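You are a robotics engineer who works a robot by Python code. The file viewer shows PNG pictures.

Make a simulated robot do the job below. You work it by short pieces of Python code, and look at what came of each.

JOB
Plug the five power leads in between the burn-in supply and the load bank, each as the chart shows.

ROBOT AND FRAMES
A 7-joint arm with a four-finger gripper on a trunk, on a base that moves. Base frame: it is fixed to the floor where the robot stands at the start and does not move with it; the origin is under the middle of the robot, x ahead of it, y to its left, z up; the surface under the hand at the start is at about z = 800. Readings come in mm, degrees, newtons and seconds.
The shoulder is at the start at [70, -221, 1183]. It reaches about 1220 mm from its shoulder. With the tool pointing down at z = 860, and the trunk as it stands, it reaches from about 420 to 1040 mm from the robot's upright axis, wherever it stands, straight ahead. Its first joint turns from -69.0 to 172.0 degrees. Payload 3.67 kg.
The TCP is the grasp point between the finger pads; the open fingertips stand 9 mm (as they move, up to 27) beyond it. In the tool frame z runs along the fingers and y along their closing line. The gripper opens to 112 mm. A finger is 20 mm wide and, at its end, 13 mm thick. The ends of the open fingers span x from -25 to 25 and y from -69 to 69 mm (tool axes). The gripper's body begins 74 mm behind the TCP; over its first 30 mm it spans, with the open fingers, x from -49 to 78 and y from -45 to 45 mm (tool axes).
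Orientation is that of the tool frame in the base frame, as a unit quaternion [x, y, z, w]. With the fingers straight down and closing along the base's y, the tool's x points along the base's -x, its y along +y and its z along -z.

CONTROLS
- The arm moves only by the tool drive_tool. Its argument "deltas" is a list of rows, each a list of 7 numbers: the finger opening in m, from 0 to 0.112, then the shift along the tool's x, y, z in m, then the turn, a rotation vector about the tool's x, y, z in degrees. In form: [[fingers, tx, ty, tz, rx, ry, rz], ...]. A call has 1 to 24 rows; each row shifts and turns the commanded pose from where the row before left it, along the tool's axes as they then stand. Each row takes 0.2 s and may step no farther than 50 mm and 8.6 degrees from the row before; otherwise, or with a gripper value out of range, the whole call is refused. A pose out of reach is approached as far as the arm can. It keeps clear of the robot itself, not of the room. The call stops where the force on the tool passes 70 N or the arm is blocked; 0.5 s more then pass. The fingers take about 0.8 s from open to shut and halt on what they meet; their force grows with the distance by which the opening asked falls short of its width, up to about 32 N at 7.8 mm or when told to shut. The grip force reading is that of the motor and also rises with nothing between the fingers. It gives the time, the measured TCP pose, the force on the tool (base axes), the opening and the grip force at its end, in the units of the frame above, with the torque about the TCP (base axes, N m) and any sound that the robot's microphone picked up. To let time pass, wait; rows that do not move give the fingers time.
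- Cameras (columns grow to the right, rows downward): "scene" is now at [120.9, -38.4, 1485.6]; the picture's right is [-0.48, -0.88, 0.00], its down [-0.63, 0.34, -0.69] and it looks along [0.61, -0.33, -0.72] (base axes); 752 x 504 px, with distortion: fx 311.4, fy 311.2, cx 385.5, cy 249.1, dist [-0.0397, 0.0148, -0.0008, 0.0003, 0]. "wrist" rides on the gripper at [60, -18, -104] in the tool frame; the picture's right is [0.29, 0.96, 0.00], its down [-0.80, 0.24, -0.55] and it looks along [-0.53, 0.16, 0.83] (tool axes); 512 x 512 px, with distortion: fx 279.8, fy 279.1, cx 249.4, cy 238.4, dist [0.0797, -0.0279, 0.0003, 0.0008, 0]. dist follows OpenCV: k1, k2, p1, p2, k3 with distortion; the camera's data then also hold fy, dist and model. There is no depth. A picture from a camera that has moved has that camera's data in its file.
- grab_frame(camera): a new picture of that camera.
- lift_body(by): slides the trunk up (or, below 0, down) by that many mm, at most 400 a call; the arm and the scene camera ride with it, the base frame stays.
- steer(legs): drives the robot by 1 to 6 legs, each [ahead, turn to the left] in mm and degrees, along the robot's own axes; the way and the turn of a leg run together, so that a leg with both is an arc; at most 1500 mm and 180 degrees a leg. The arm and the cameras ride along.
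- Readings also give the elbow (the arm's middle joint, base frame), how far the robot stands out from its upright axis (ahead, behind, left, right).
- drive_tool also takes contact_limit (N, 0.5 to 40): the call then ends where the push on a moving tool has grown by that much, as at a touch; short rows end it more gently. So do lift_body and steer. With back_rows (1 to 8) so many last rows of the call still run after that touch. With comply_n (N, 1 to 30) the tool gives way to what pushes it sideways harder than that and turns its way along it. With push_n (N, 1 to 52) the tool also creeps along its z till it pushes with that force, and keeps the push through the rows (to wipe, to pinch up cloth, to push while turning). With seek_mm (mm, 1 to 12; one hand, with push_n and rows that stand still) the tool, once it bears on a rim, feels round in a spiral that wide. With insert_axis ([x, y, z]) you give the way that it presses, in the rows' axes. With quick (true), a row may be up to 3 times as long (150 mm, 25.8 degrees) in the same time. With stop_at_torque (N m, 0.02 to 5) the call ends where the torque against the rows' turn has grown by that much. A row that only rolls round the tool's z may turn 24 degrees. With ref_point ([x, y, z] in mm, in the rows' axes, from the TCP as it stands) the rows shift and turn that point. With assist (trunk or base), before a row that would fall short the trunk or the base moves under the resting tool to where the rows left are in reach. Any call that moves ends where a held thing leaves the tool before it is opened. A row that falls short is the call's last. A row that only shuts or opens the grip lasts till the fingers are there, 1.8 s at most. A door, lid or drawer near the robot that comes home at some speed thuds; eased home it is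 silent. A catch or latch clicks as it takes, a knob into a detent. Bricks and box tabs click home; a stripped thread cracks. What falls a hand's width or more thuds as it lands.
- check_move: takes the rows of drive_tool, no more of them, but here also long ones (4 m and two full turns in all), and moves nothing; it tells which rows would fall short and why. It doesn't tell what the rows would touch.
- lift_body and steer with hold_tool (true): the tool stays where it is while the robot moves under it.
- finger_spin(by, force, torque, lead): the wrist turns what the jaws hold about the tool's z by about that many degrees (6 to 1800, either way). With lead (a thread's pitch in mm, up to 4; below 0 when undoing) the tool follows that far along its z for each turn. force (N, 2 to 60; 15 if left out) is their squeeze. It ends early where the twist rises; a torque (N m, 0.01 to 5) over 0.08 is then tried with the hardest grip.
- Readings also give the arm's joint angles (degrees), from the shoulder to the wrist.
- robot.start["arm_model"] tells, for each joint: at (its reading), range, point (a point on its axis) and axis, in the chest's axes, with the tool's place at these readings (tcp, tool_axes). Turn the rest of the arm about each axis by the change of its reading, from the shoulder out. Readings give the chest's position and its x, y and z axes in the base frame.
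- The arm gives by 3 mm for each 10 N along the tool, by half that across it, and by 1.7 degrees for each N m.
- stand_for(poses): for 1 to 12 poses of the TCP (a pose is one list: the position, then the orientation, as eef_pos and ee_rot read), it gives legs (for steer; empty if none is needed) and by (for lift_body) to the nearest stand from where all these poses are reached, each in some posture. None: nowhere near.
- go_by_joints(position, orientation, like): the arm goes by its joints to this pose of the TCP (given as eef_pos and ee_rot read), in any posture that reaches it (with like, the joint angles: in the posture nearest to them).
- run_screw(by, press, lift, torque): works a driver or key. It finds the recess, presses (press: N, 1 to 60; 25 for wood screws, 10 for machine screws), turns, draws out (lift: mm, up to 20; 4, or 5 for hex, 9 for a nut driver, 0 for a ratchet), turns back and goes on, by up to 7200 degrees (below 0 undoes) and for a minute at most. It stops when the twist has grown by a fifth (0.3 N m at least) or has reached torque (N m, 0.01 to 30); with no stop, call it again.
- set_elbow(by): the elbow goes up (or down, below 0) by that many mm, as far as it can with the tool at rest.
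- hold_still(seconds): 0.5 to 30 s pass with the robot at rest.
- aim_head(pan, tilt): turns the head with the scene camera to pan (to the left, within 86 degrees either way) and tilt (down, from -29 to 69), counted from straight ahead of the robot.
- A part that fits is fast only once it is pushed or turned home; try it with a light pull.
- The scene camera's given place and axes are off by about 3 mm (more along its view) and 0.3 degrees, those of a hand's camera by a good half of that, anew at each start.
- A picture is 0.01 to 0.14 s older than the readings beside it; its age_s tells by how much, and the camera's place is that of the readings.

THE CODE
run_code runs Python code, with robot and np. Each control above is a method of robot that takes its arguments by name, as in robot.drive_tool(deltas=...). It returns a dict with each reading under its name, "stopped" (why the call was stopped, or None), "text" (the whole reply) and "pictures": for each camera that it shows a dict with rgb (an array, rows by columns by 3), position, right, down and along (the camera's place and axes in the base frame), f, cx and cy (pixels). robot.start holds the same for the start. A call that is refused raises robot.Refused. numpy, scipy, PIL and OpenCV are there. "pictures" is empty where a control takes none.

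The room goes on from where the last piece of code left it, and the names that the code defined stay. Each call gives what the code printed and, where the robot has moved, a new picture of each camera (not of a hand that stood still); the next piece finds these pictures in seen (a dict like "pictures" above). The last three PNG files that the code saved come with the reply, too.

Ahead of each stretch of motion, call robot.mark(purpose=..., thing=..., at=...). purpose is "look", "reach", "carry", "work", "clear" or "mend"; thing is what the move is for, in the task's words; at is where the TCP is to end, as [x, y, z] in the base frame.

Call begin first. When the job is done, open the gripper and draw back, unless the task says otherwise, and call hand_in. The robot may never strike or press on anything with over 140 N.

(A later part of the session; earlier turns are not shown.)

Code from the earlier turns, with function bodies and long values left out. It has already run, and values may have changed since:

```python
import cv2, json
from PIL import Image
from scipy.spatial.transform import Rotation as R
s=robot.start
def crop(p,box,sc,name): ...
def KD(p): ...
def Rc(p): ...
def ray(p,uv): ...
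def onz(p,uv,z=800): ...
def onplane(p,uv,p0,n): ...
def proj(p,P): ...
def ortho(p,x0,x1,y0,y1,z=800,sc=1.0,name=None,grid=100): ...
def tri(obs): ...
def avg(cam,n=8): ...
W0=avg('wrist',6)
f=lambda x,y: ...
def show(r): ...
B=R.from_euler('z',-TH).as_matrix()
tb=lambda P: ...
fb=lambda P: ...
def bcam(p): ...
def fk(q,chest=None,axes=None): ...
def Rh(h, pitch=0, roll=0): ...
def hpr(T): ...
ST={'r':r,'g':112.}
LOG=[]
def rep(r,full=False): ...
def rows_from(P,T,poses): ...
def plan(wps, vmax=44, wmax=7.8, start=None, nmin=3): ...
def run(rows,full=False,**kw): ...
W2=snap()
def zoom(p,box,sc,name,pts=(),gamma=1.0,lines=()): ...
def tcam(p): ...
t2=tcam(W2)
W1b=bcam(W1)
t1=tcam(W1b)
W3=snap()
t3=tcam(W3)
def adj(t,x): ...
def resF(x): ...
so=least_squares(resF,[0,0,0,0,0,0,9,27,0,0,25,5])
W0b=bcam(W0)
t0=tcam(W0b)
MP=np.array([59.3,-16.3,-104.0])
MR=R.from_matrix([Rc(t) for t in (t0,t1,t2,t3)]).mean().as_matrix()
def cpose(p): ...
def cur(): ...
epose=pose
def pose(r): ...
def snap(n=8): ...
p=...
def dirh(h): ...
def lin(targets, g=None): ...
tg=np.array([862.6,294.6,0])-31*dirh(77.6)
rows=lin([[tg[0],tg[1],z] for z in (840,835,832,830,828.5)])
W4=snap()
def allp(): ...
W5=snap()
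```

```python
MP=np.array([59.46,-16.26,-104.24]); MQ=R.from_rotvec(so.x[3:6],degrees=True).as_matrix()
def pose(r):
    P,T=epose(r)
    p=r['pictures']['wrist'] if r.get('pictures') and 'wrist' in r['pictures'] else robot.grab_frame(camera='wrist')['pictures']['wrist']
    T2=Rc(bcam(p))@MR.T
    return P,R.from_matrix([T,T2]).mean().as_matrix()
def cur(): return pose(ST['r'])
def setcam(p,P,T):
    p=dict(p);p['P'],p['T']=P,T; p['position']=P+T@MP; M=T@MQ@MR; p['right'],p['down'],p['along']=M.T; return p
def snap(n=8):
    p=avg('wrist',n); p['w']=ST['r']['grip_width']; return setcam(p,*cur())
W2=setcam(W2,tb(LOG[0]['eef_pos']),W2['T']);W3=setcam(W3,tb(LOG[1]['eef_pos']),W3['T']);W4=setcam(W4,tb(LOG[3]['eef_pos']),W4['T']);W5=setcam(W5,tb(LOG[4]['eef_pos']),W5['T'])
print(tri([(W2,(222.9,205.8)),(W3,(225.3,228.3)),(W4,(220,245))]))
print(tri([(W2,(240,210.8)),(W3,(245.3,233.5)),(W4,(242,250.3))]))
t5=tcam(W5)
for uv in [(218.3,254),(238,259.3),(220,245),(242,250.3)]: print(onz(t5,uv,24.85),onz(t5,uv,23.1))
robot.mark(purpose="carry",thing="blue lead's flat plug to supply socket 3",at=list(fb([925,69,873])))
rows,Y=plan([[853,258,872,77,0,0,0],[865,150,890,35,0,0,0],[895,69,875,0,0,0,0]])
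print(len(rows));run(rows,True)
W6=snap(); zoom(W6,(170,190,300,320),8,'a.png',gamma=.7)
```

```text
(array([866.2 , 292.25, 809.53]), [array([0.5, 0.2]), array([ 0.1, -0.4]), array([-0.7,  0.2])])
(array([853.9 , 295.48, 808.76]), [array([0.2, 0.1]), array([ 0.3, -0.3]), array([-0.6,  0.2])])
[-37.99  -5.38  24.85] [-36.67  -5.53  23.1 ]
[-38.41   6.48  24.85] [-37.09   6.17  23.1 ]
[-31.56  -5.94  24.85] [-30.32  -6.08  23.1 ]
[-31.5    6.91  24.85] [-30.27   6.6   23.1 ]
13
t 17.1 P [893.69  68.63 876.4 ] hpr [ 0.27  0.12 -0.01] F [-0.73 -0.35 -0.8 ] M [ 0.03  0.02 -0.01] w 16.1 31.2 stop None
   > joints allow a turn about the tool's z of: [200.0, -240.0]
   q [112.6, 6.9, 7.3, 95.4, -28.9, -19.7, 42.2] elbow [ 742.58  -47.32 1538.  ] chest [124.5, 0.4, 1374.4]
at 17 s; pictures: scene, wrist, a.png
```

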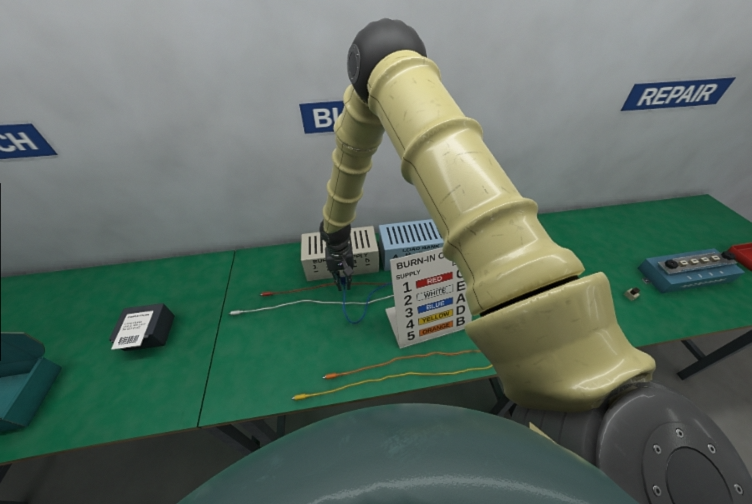

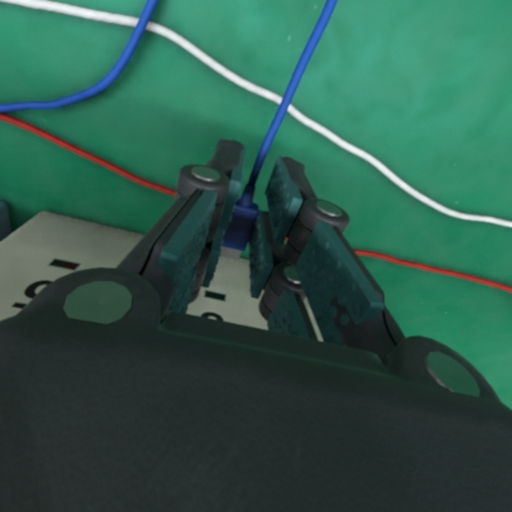

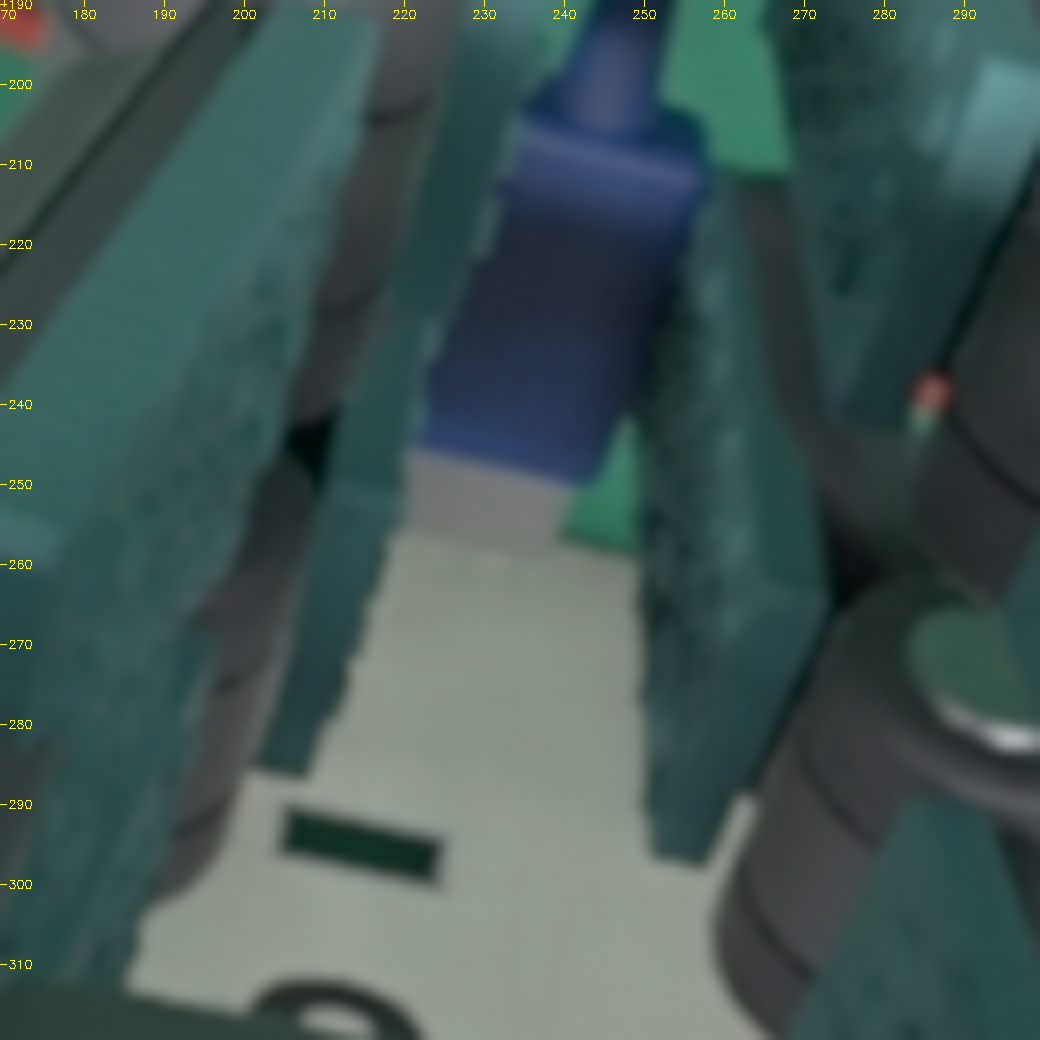

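```python
from scipy import ndimage as ndi
def blob(p,uv,rad=18,sc=8):
    x0,y0=int(uv[0])-rad,int(uv[1])-rad
    x0=max(x0,0);y0=max(y0,0)
    g=p['rgb'][y0:y0+2*rad,x0:x0+2*rad].astype(np.float32).mean(2)
    g=cv2.resize(g,None,fx=sc,fy=sc,interpolation=cv2.INTER_CUBIC)
    c=(int((uv[1]-y0+.5)*sc),int((uv[0]-x0+.5)*sc))
    lo=g[c[0]-sc:c[0]+sc,c[1]-sc:c[1]+sc].mean(); hi=np.percentile(g,70)
    for it in range(2):
        lab,_=ndi.label(g<(lo+hi)/2); m=lab==lab[c]; m=ndi.binary_fill_holes(m)
        ring=ndi.binary_dilation(m,iterations=3*sc)&~ndi.binary_dilation(m,iterations=2*sc); hi=np.median(g[ring])
    yy,xx=np.nonzero(m); pts=np.c_[(xx+.5)/sc-.5+x0,(yy+.5)/sc-.5+y0]
    return pts.mean(0),pts
def rays(p,uv):
    K,D=KD(p); x=cv2.undistortPointsIter(np.array(uv,float).reshape(-1,1,2),K,D,None,None,(3,100,1e-9)).reshape(-1,2)
    return np.c_[x,np.ones(len(x))]@Rc(p).T
def onu(p,uv,u):
    d=rays(p,uv);o=p['position'];return (o+d*((u-o[0])/d[:,0])[:,None]).squeeze()
zoom(W6,(0,190,150,320),8,'a.png',gamma=.7)
c3,m3=blob(W6,(214.5,295));c5,m5=blob(W6,(65,263),22)
print(c3,c5)
for u in (968,970,972,974):
    a=onu(W6,m3,u);b=onu(W6,c5,u);print(u,onu(W6,c3,u),a.std(0)*12**.5,b,onu(W6,c3,u)-b)
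for uv in [(43,210.5),(140,235),(245,258.3)]: print(onz(W6,uv,800.5))
```

```text
[214.6  295.27] [ 64.08 264.01]
968 [968.    69.49 847.66] [ 0.   13.22  5.36] [968.   -20.96 847.73] [ 0.   90.44 -0.06]
970 [970.    69.75 845.67] [ 0.   13.42  5.44] [970.   -22.05 845.74] [ 0.   91.8  -0.07]
972 [972.    70.01 843.68] [ 0.   13.62  5.52] [972.   -23.14 843.74] [ 0.   93.15 -0.07]
974 [974.    70.27 841.68] [ 0.   13.82  5.6 ] [974.   -24.24 841.75] [ 0.   94.51 -0.07]
[968.57 -58.34 800.5 ]
[969.77   7.11 800.5 ]
[967.79  89.57 800.5 ]
at 17 s; pictures: a.png
```

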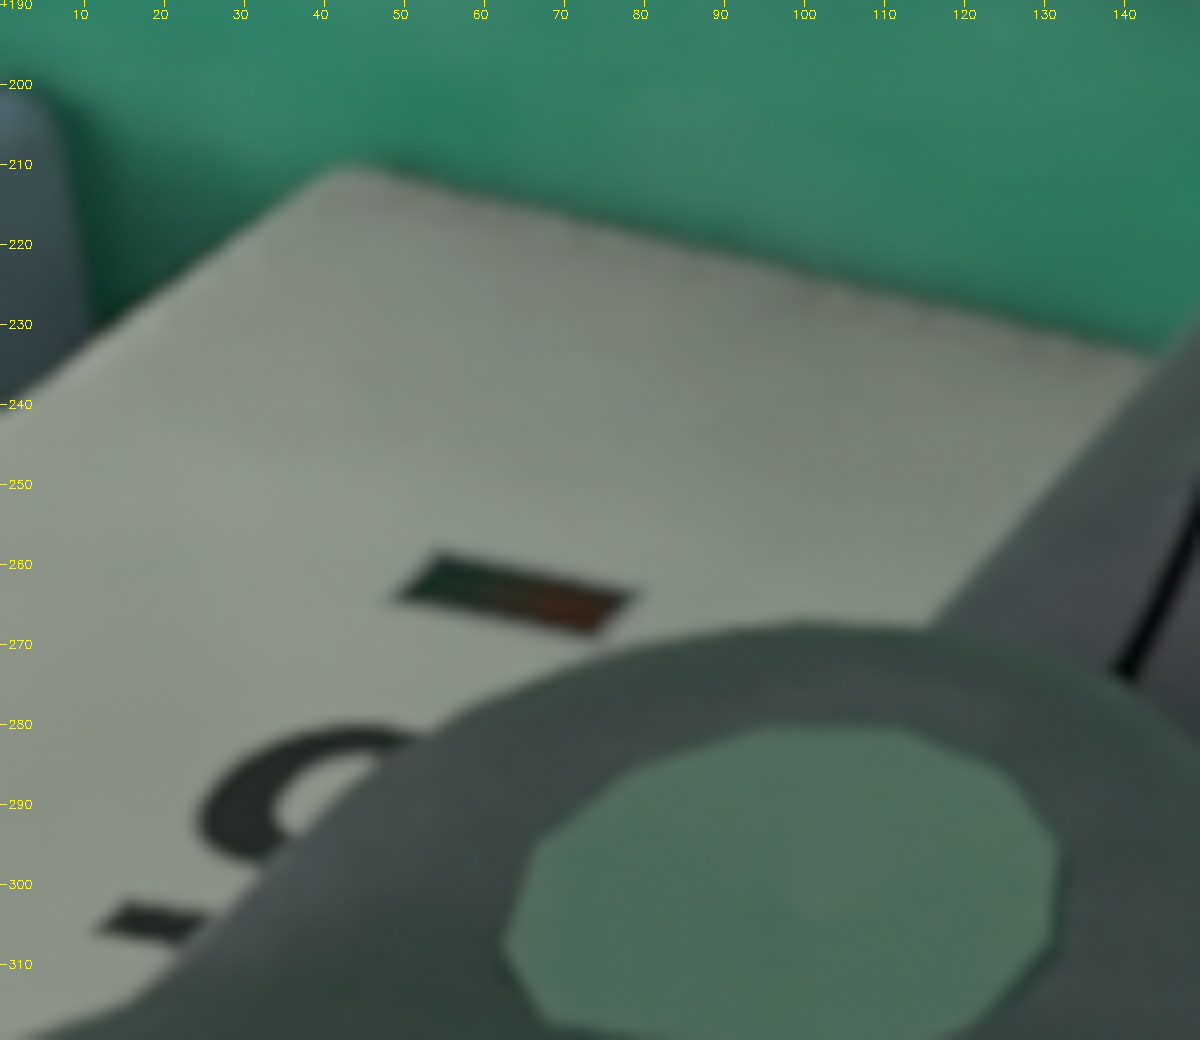

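```python
P,T=cur()
rows=rows_from(P,T,[(np.array(q),Rh(0,.12,.1),0) for q in ([908,69,875],[920,69.2,874.4],[925,69.2,874.4])])
run(rows);allp()
W7=snap(); zoom(W7,(195,225,275,295),12,'a.png',gamma=.7)
```

```text
t 18.2 P [923.    69.32 872.7 ] hpr [-0.27  0.08  0.02] F [-0.76  0.38  0.2 ] M [-0.01 -0.01  0.02] w 16.1 31.8 stop None
   > joints allow a turn about the tool's z of: [190.0, -240.0]
  eef [923.    69.32 872.7 ] [-0.27  0.11 -0.02] fk [920.92  69.46 873.  ] [-0.42  0.14 -0.04] cam [923.    69.32 872.7 ] [-0.27  0.08  0.02]
at 18 s; pictures: scene, wrist, a.png
```

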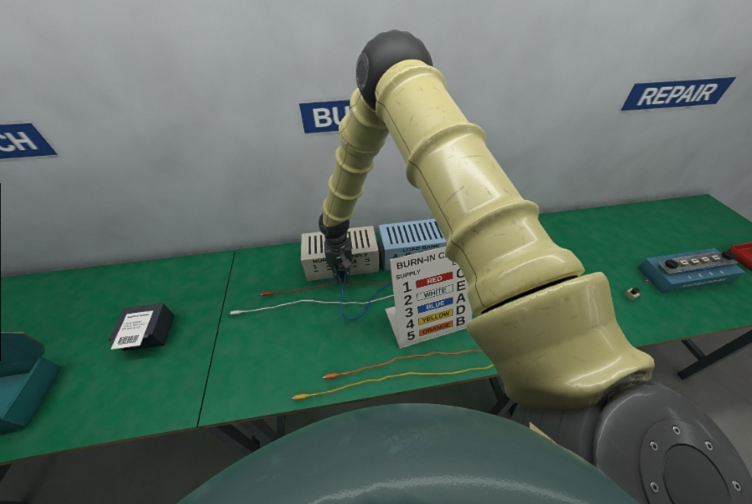

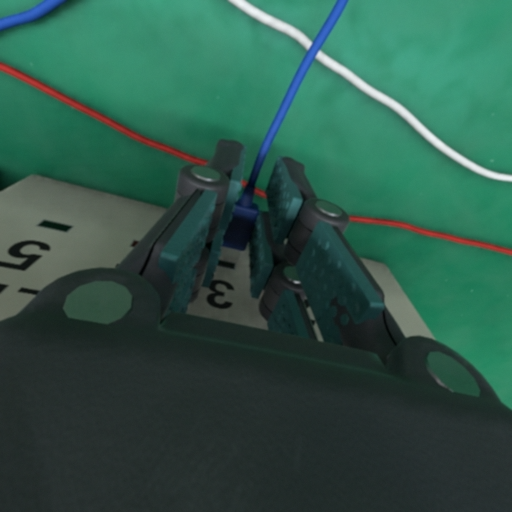

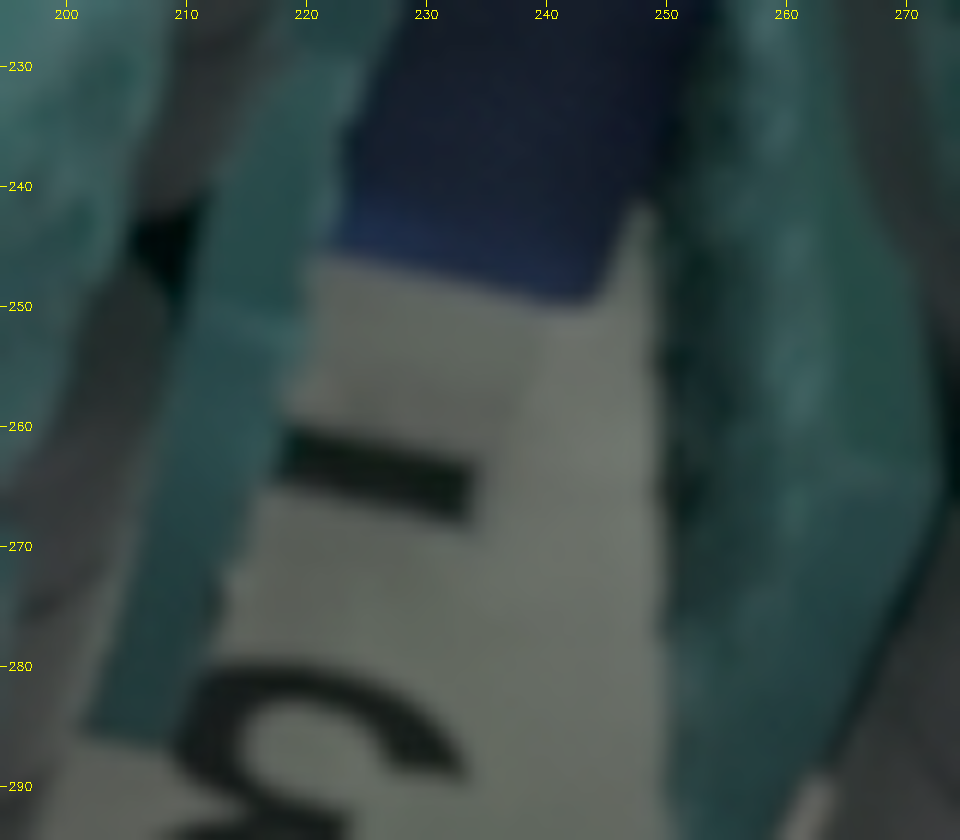

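```python
c5b,_=blob(W7,(55,226),24)
def edge(p,a,b,n=12,hw=4,ch=lambda im:im[...,0]):
    # subpixel edge points between rough ends a,b
    a=np.array(a,float);b=np.array(b,float);d=(b-a)/np.linalg.norm(b-a);nn=np.array([-d[1],d[0]]);g=ndi.gaussian_filter(ch(p['rgb'].astype(float)),.6);o=[]
    ss=np.arange(-hw,hw+.01,.1)
    for t in np.linspace(0,1,n):
        c=a+(b-a)*t; pr=np.mean([ndi.map_coordinates(g,(c+k*d+ss[:,None]*nn)[:,::-1].T,order=3) for k in(-1,0,1)],0)
        i=np.argmax(np.abs(np.gradient(pr)));o.append(c+ss[i]*nn)
    return np.array(o)
for p,a,b in [(W6,(50,211),(138,233)),(W7,(40,175),(160,208)),(W7,(364,258),(380,262))]:
    E=np.array([onz(p,q,800.5) for q in edge(p,a,b)]);print(E[:,0],E[[0,-1],1])
for u in (965,966,967,968,969):
    a=onu(W7,[(234.2,263),(233.3,268.5)],u).mean(0);b=onu(W7,c5b,u);print(u,a-[0,6.6,0],b,a[1]-6.6-b[1])
print(tri([(W6,c5),(W7,c5b)]))
zoom(W7,(0,160,170,310),6,'a.png',gamma=.7);zoom(W7,(340,230,450,350),6,'b.png',gamma=.7)
print(cpose(bcam(seen['wrist']))[0])
```

```text
[968.36 968.7  968.33 968.5  968.49 968.48 968.46 968.45 968.53 968.32 968.49 968.38] [-54.07   5.53]
[967.41 967.41 967.56 967.63 967.71 967.48 967.48 967.48 967.48 967.48 967.48 967.49] [-55.31  19.6 ]
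[967.47 967.56 967.46 967.37 967.37 967.46 967.55 967.63 967.72 967.72 967.72 967.72] [177.94 191.75]
965 [965.    67.54 849.99] [965.   -20.64 850.08] 88.1748245990855
966 [966.    67.74 848.74] [966.   -21.37 848.83] 89.10952011799921
967 [967.    67.95 847.48] [967.   -22.1  847.57] 90.04421563691292
968 [968.    68.15 846.23] [968.   -22.82 846.32] 90.97891115582661
969 [969.    68.36 844.98] [969.   -23.55 845.07] 91.91360667474032
(array([960.5 , -17.11, 855.45]), [array([-0.8,  0.2]), array([ 0.9, -0.1])])
[923.12  69.25 873.44]
at 18 s; pictures: a.png, b.png
```

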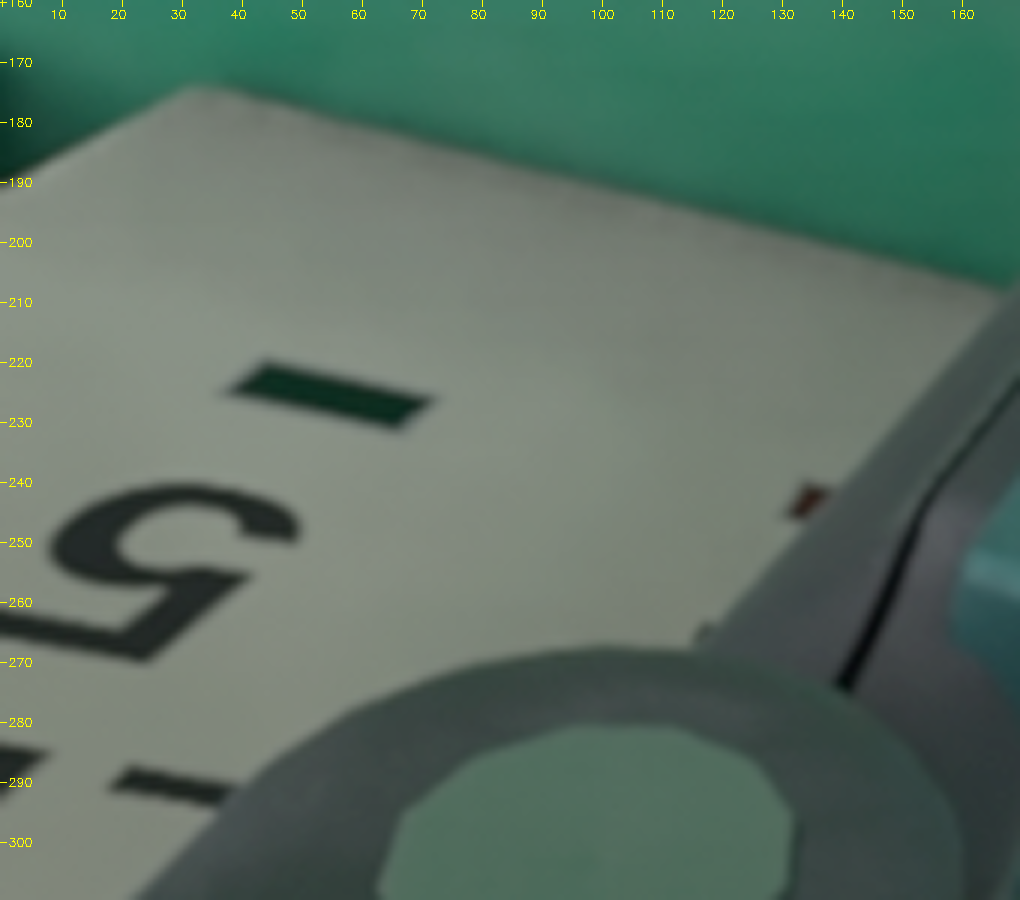

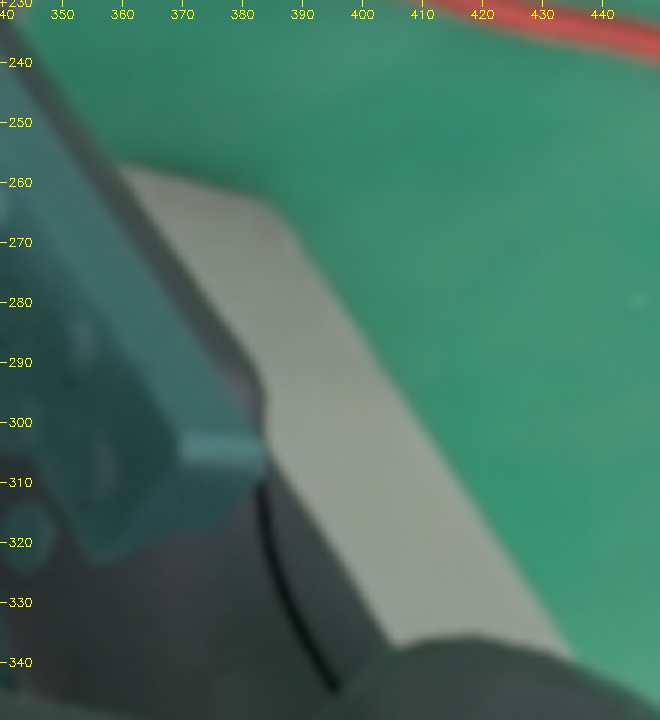

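```python
def rel(ds,g=None,rot=None):
    P,T=cur(); U=T if rot is None else rot
    return rows_from(P,T,[(P+np.array(d,float),U,ST['g'] if g is None else g) for d in ds])
robot.mark(purpose="work",thing="blue lead's flat plug into supply socket 3",at=list(fb([937,68,874])))
run(rel([[4,-1.7,1.3]],rot=Rh(0,.1,.08)))
W8=snap(); a=zoom(W8,(195,225,275,295),8,None,gamma=.7)
run([[0,0,0,0,0,0,0]]*5,push_n=18,seek_mm=3,insert_axis=[-1,0,0])
W9=snap(); b=zoom(W9,(195,225,275,295),8,None,gamma=.7)
Image.fromarray(np.hstack([a,b])).save('a.png')
```

```text
t 18.8 P [926.01  67.59 874.7 ] hpr [0.28 0.14 0.12] F [-0.16  0.47  0.3 ] M [ 0.03 -0.01  0.02] w 16.1 31.8 stop None
   > joints allow a turn about the tool's z of: [200.0, -240.0]
t 22.5 P [937.02  66.86 878.  ] hpr [-0.11  4.38 -0.38] F [-1.96  0.18  2.  ] M [ 0.02 -0.08  0.  ] w 16.1 31.6 stop stopped in row 5: it sank and bears again, or is held from two sides; the commanded pose is now the measured one
   > mean force: [-7.34, 2.77, 2.16]
   > joints allow a turn about the tool's z of: [190.0, -230.0]
   > the tool went since the first touch: [8.2, -2.3, 2.5]
   > heard: snap
   > stopped in row 5: it sank and bears again, or is held from two sides; the commanded pose is now the measured one
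at 23 s; pictures: scene, wrist, a.png
```

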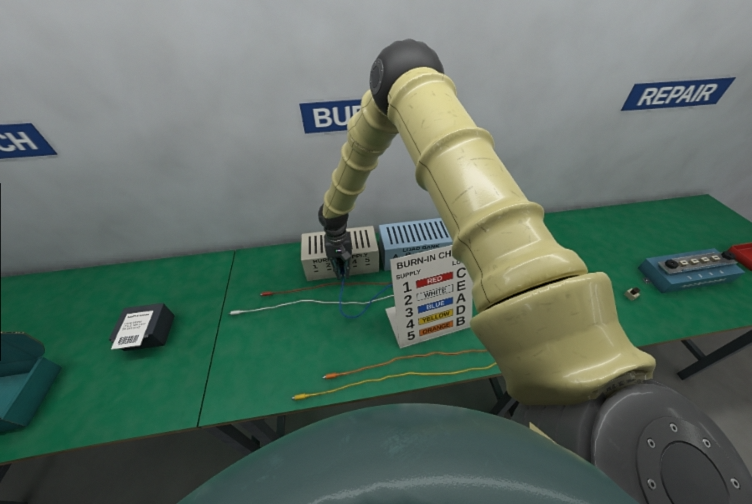

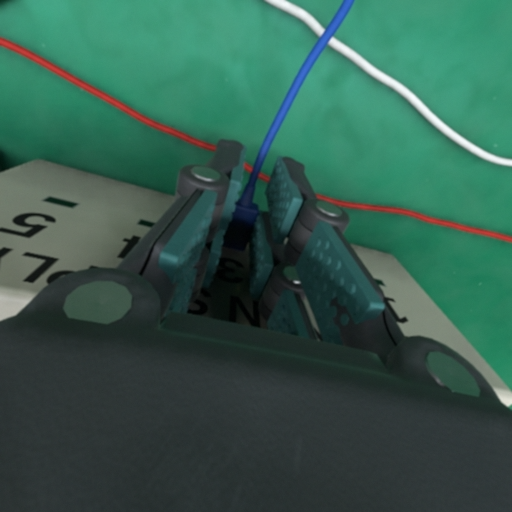

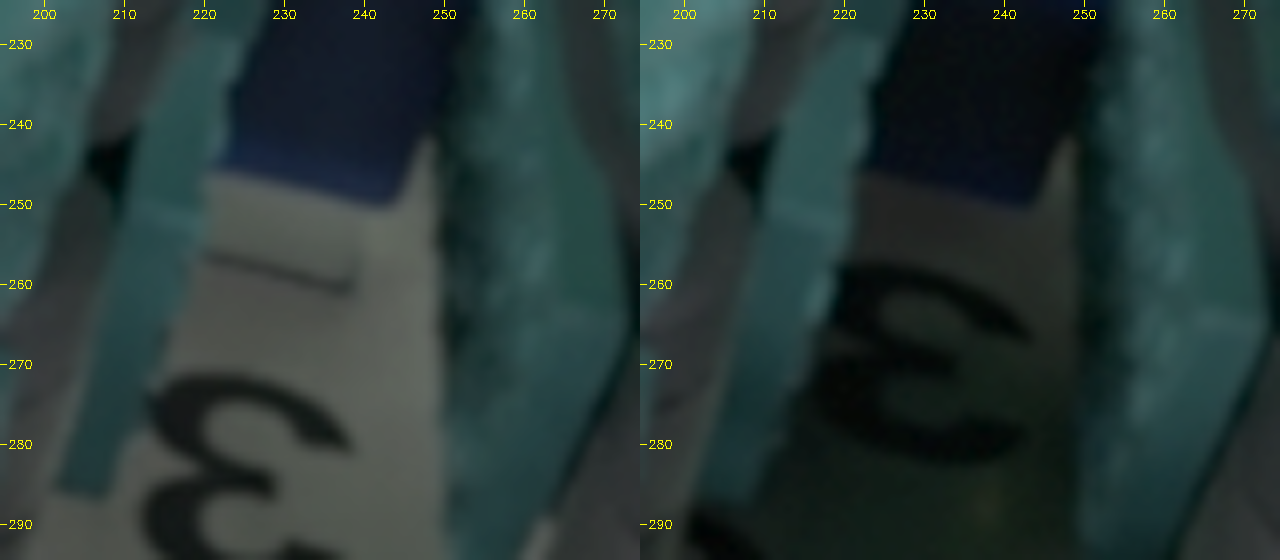

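```python
a=zoom(W8,(205,160,285,290),7,None,gamma=.55);b=zoom(W9,(205,160,285,290),7,None,gamma=.45)
Image.fromarray(np.hstack([a,b])).save('a.png')
for p,g in ((W8,(54,221)),(W9,(61,202))):
    c,_=blob(p,g,24); print(c,[onu(p,c,u) for u in (966,967,968)])
    print(p['P']+p['T']@[-30.3,.4,26.7],p['P']+p['T']@[-38.2,.4,26.7])
for p,a,b in [(W9,(45,161),(170,195)),(W9,(358,246),(388,253))]:
    E=np.array([onz(p,q,800.5) for q in edge(p,a,b)]);print(E[:,0].mean(),E[[0,-1],1])
```

```text
[ 53.79 219.51] [array([966.  , -22.72, 850.86]), array([967.  , -23.46, 849.57]), array([968.  , -24.2 , 848.27])]
[956.24  68.19 847.93] [964.14  68.23 847.91]
[ 60.36 201.77] [array([966.  , -22.98, 847.76]), array([967.  , -23.91, 846.03]), array([968.  , -24.83, 844.3 ])]
[965.19  67.03 849.06] [973.07  67.02 848.46]
966.5614568457639 [-56.3   21.42]
967.0433152789602 [166.28 191.49]
at 23 s; pictures: a.png
```

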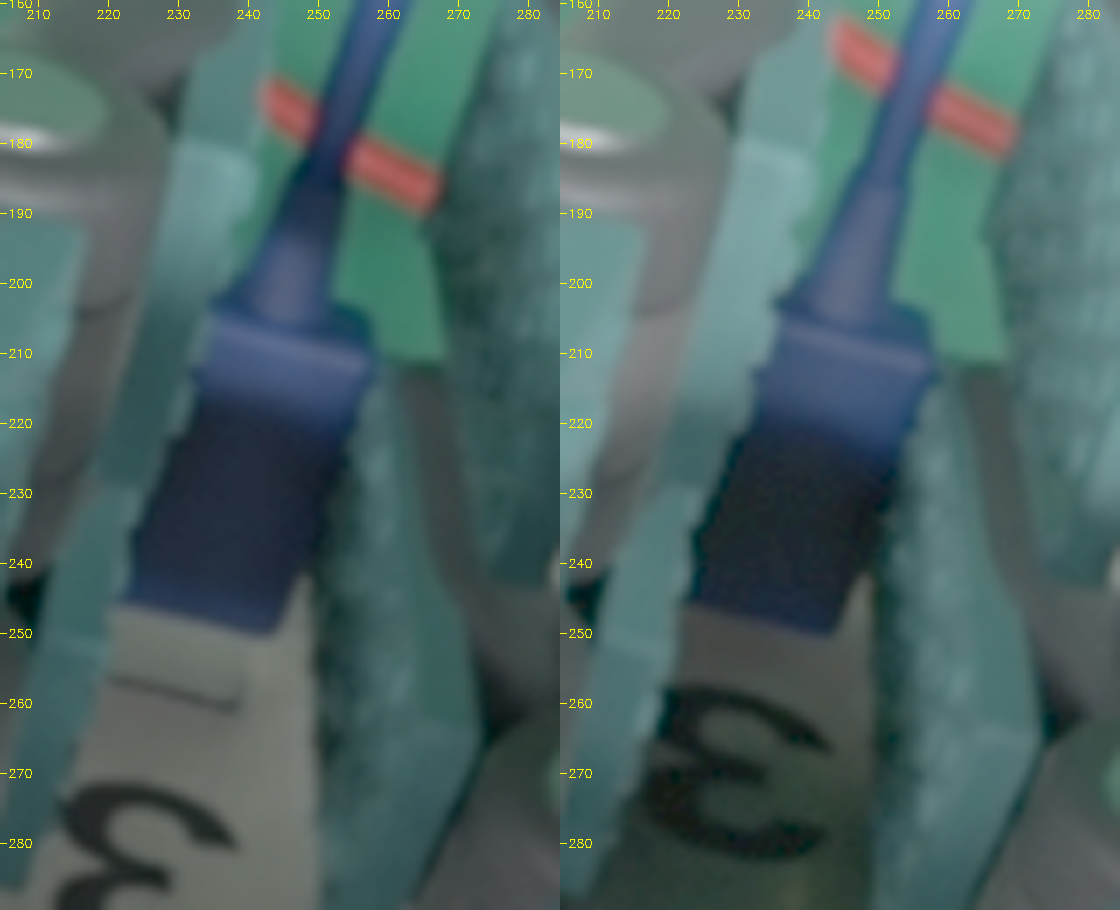

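```python
P,T=cur(); ref=np.array([-32,.4,26.7]); Q=P+T@ref
ps=[]
for pt in (3.0,1.5):
    U=Rh(-.1,pt,-.2); ps.append((Q-U@ref,U,0))
run(rows_from(P,T,ps))
run(rel([[1.5,0,0],[3,0,0],[4.5,0,0]]),contact_limit=14)
W10=snap(); zoom(W10,(205,160,285,290),7,'a.png',gamma=.5)
p=W10;print(p['P']+p['T']@[-30.3,.4,26.7])
for p,a,b in [(W10,(45,161),(170,195))]:
    E=np.array([onz(p,q,800.5) for q in edge(p,a,b,hw=7)]);print(E[:,0].mean(),E[[0,-1],1])
```

```text
t 23.2 P [937.71  67.62 876.2 ] hpr [-0.02  1.57 -0.34] F [-1.81  0.98  1.6 ] M [ 0.   -0.03 -0.03] w 16.1 32.1 stop None
   > joints allow a turn about the tool's z of: [190.0, -230.0]
t 24.0 P [938.03  67.62 876.5 ] hpr [ 0.    2.28 -0.28] F [-14.23  -0.04   2.5 ] M [ 0.02  0.29 -0.05] w 16.1 32.0 stop None
   > joints allow a turn about the tool's z of: [190.0, -230.0]
[967.24  67.9  848.61]
968.6286963908539 [-54.53  22.57]
at 24 s; pictures: scene, wrist, a.png
```

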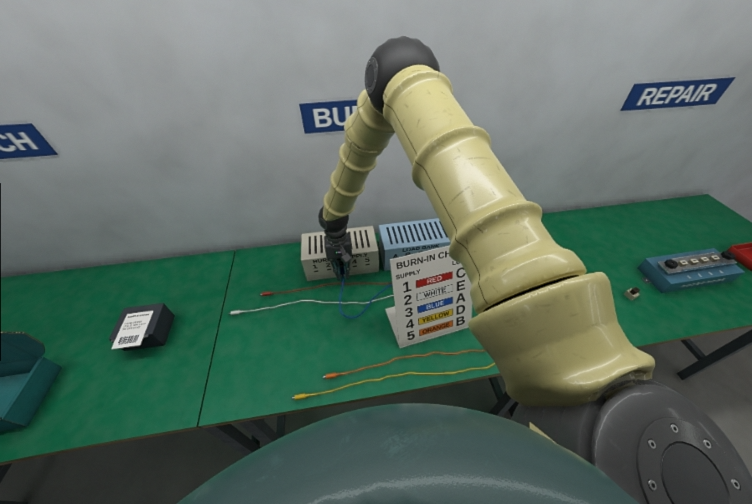

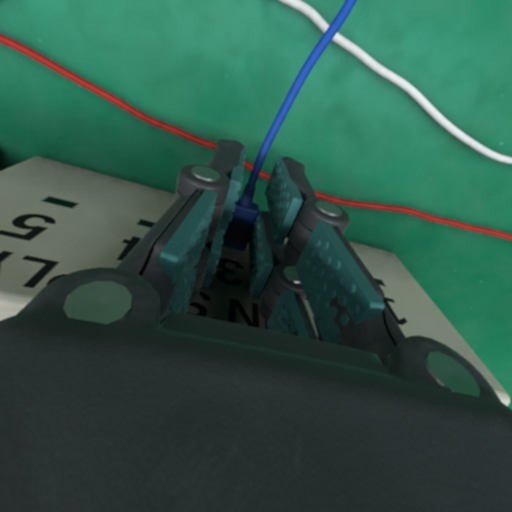

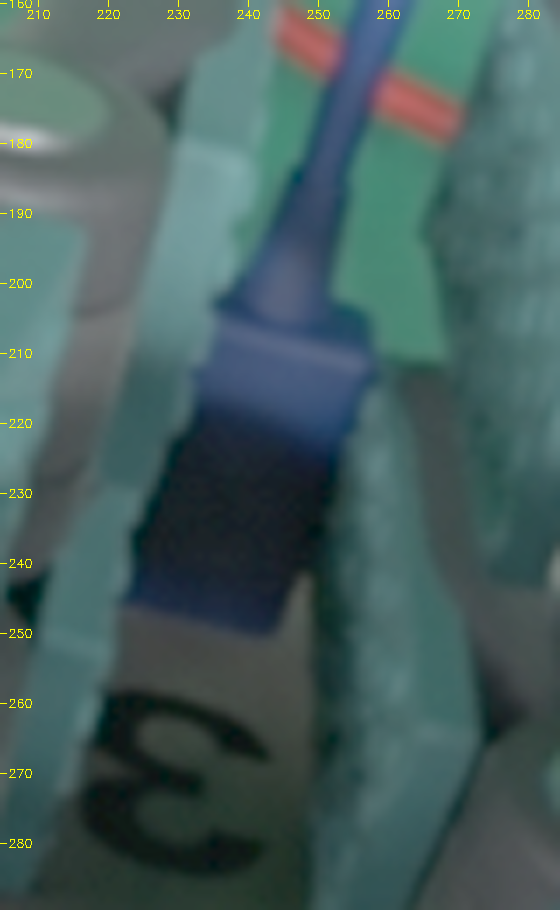

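```python
run(rel([[-4.5,0,0],[-6.3,0,0],[-6.3,0,0],[-6.3,0,0]]))
W11=snap(); zoom(W11,(205,160,285,290),5,'a.png',gamma=.5)
S2=bcam(avg('scene',8)); zoom(S2,(300,200,540,400),5,'b.png')
```

```text
t 24.9 P [937.71  67.62 876.  ] hpr [-0.12  1.44 -0.22] F [0.66 0.86 2.  ] M [-0.01 -0.11 -0.01] w 16.1 31.2 stop None
   > mean force: [-0.67, 0.27, 2.41]
   > joints allow a turn about the tool's z of: [190.0, -230.0]
at 25 s; pictures: scene, wrist, a.png, b.png
```

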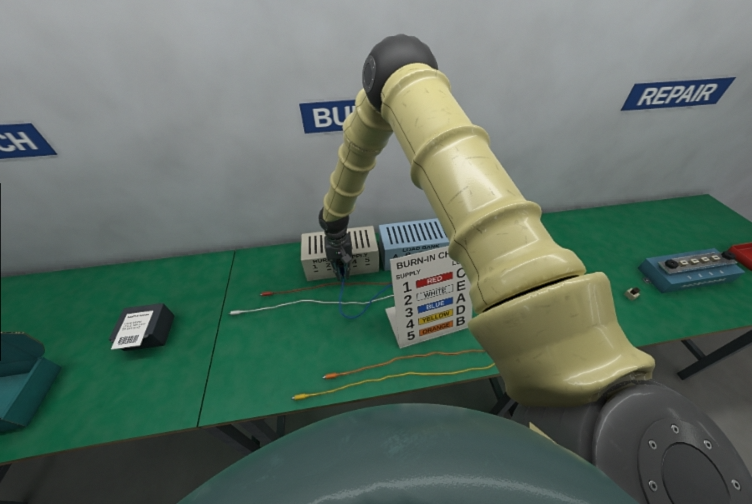

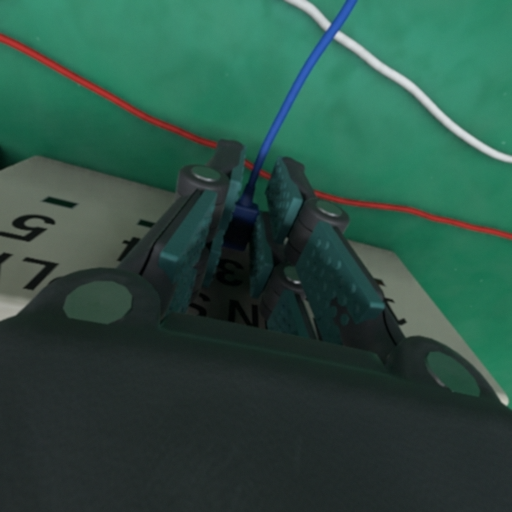

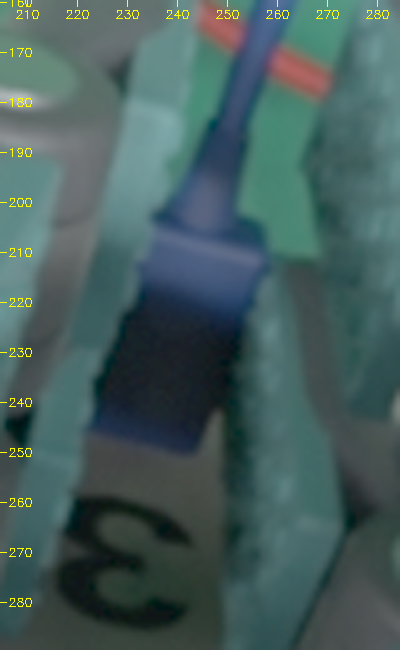

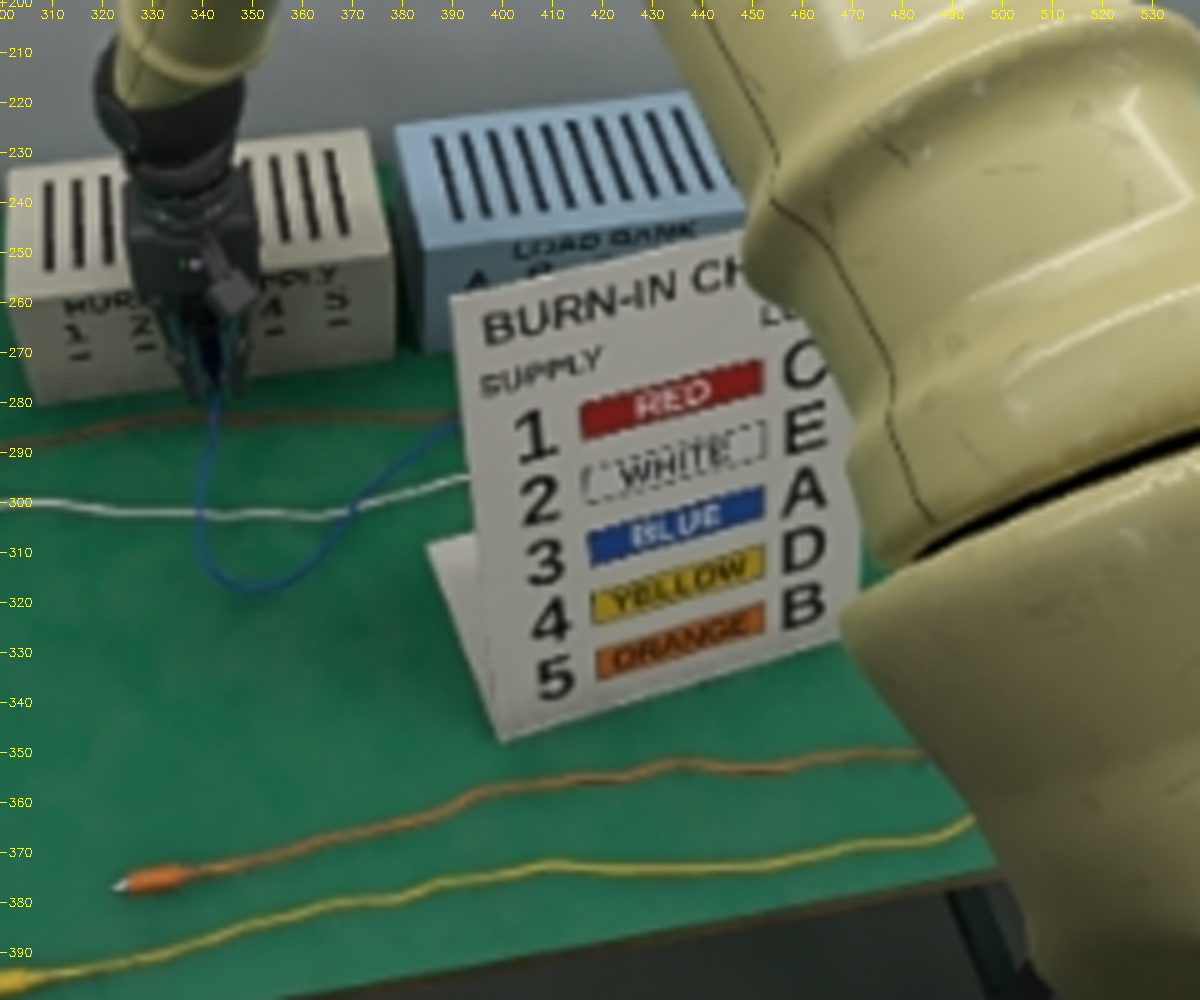

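```python
run(rel([[-1.5,0,0]]*3))
W11=snap(); zoom(W11,(205,160,285,290),5,'a.png',gamma=.5)
```

```text
t 25.6 P [937.61  67.59 876.  ] hpr [-0.13  1.42 -0.22] F [ 3.42 -0.43  0.7 ] M [ 0.05 -0.12 -0.02] w 16.1 30.9 stop None
   > mean force: [3.35, -1.05, 0.45]
   > joints allow a turn about the tool's z of: [190.0, -240.0]
at 26 s; pictures: scene, wrist, a.png
```

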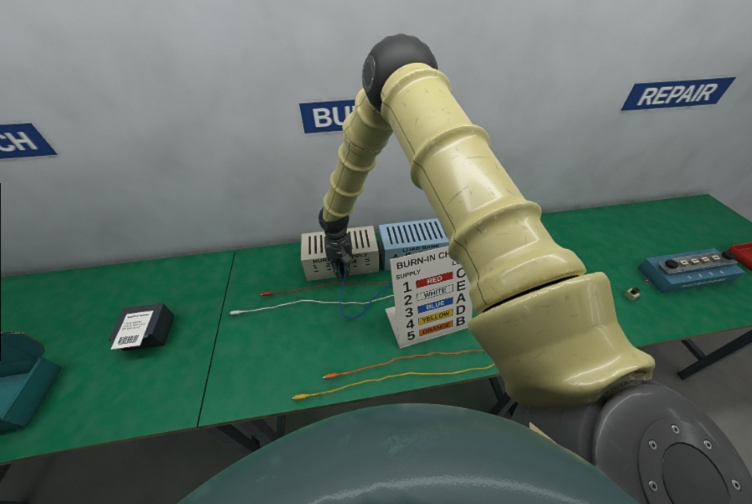

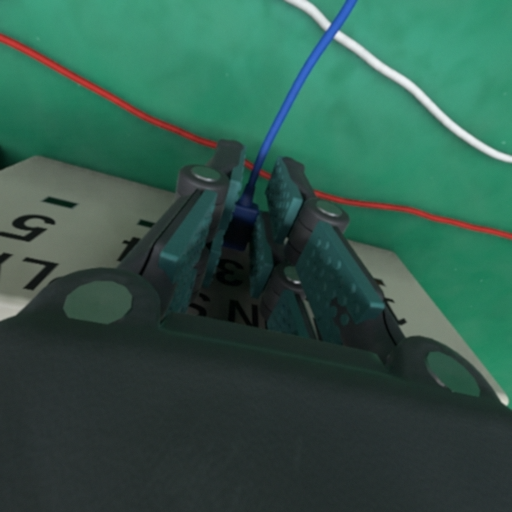

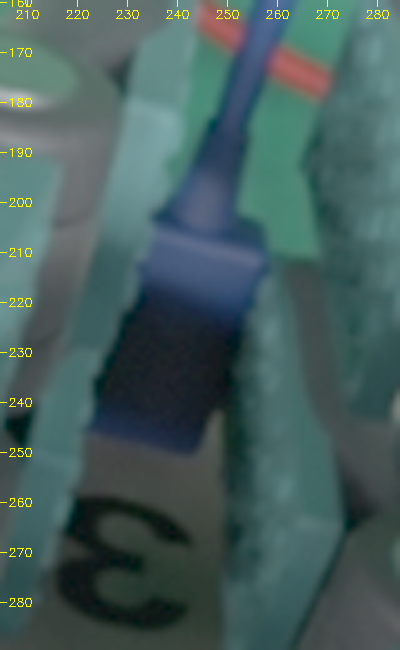

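```python
def release(g): 
    ST['g']=g; return [[g/1000,0,0,0,0,0,0]]
robot.mark(purpose="clear",thing="blue lead's flat plug",at=list(fb([925,62,915])))
run(release(26))
robot.mark(purpose="reach",thing="blue lead's other plug",at=list(fb([865,-385,830])))
rows,Y=plan([[925,64,912,0,0,0,28],[905,-30,940,-25,0,0,45],[903,-150,945,-50,0,0,50]])
print(len(rows));run(rows,True)
W12=snap(); zoom(W12,(0,0,512,400),2.5,'a.png',gamma=.8)
ortho(W12,740,1000,-480,0,804,3,'b.png',50)
```

```text
t 26.2 P [935.21  67.84 875.3 ] hpr [-0.11  1.33 -0.2 ] F [-0.22 -0.29 -0.3 ] M [ 0.01  0.03 -0.03] w 26.2 0.1 stop None
   > mean force: [1.12, -0.82, 0.24]
   > joints allow a turn about the tool's z of: [190.0, -240.0]
10
t 28.7 P [ 900.42 -150.46  943.4 ] hpr [-50.07   0.33  -0.08] F [ 0.32 -0.63 -0.2 ] M [-0.01 -0.01  0.01] w 48.3 0.0 stop None
   > joints allow a turn about the tool's z of: [180.0, -280.0]
   q [123.2, 19.5, -7.0, 103.2, -13.7, -18.7, 61.4] elbow [ 718.77 -178.78 1609.8 ] chest [125.8, -0.6, 1374.0]
at 29 s; pictures: scene, wrist, a.png, b.png
```

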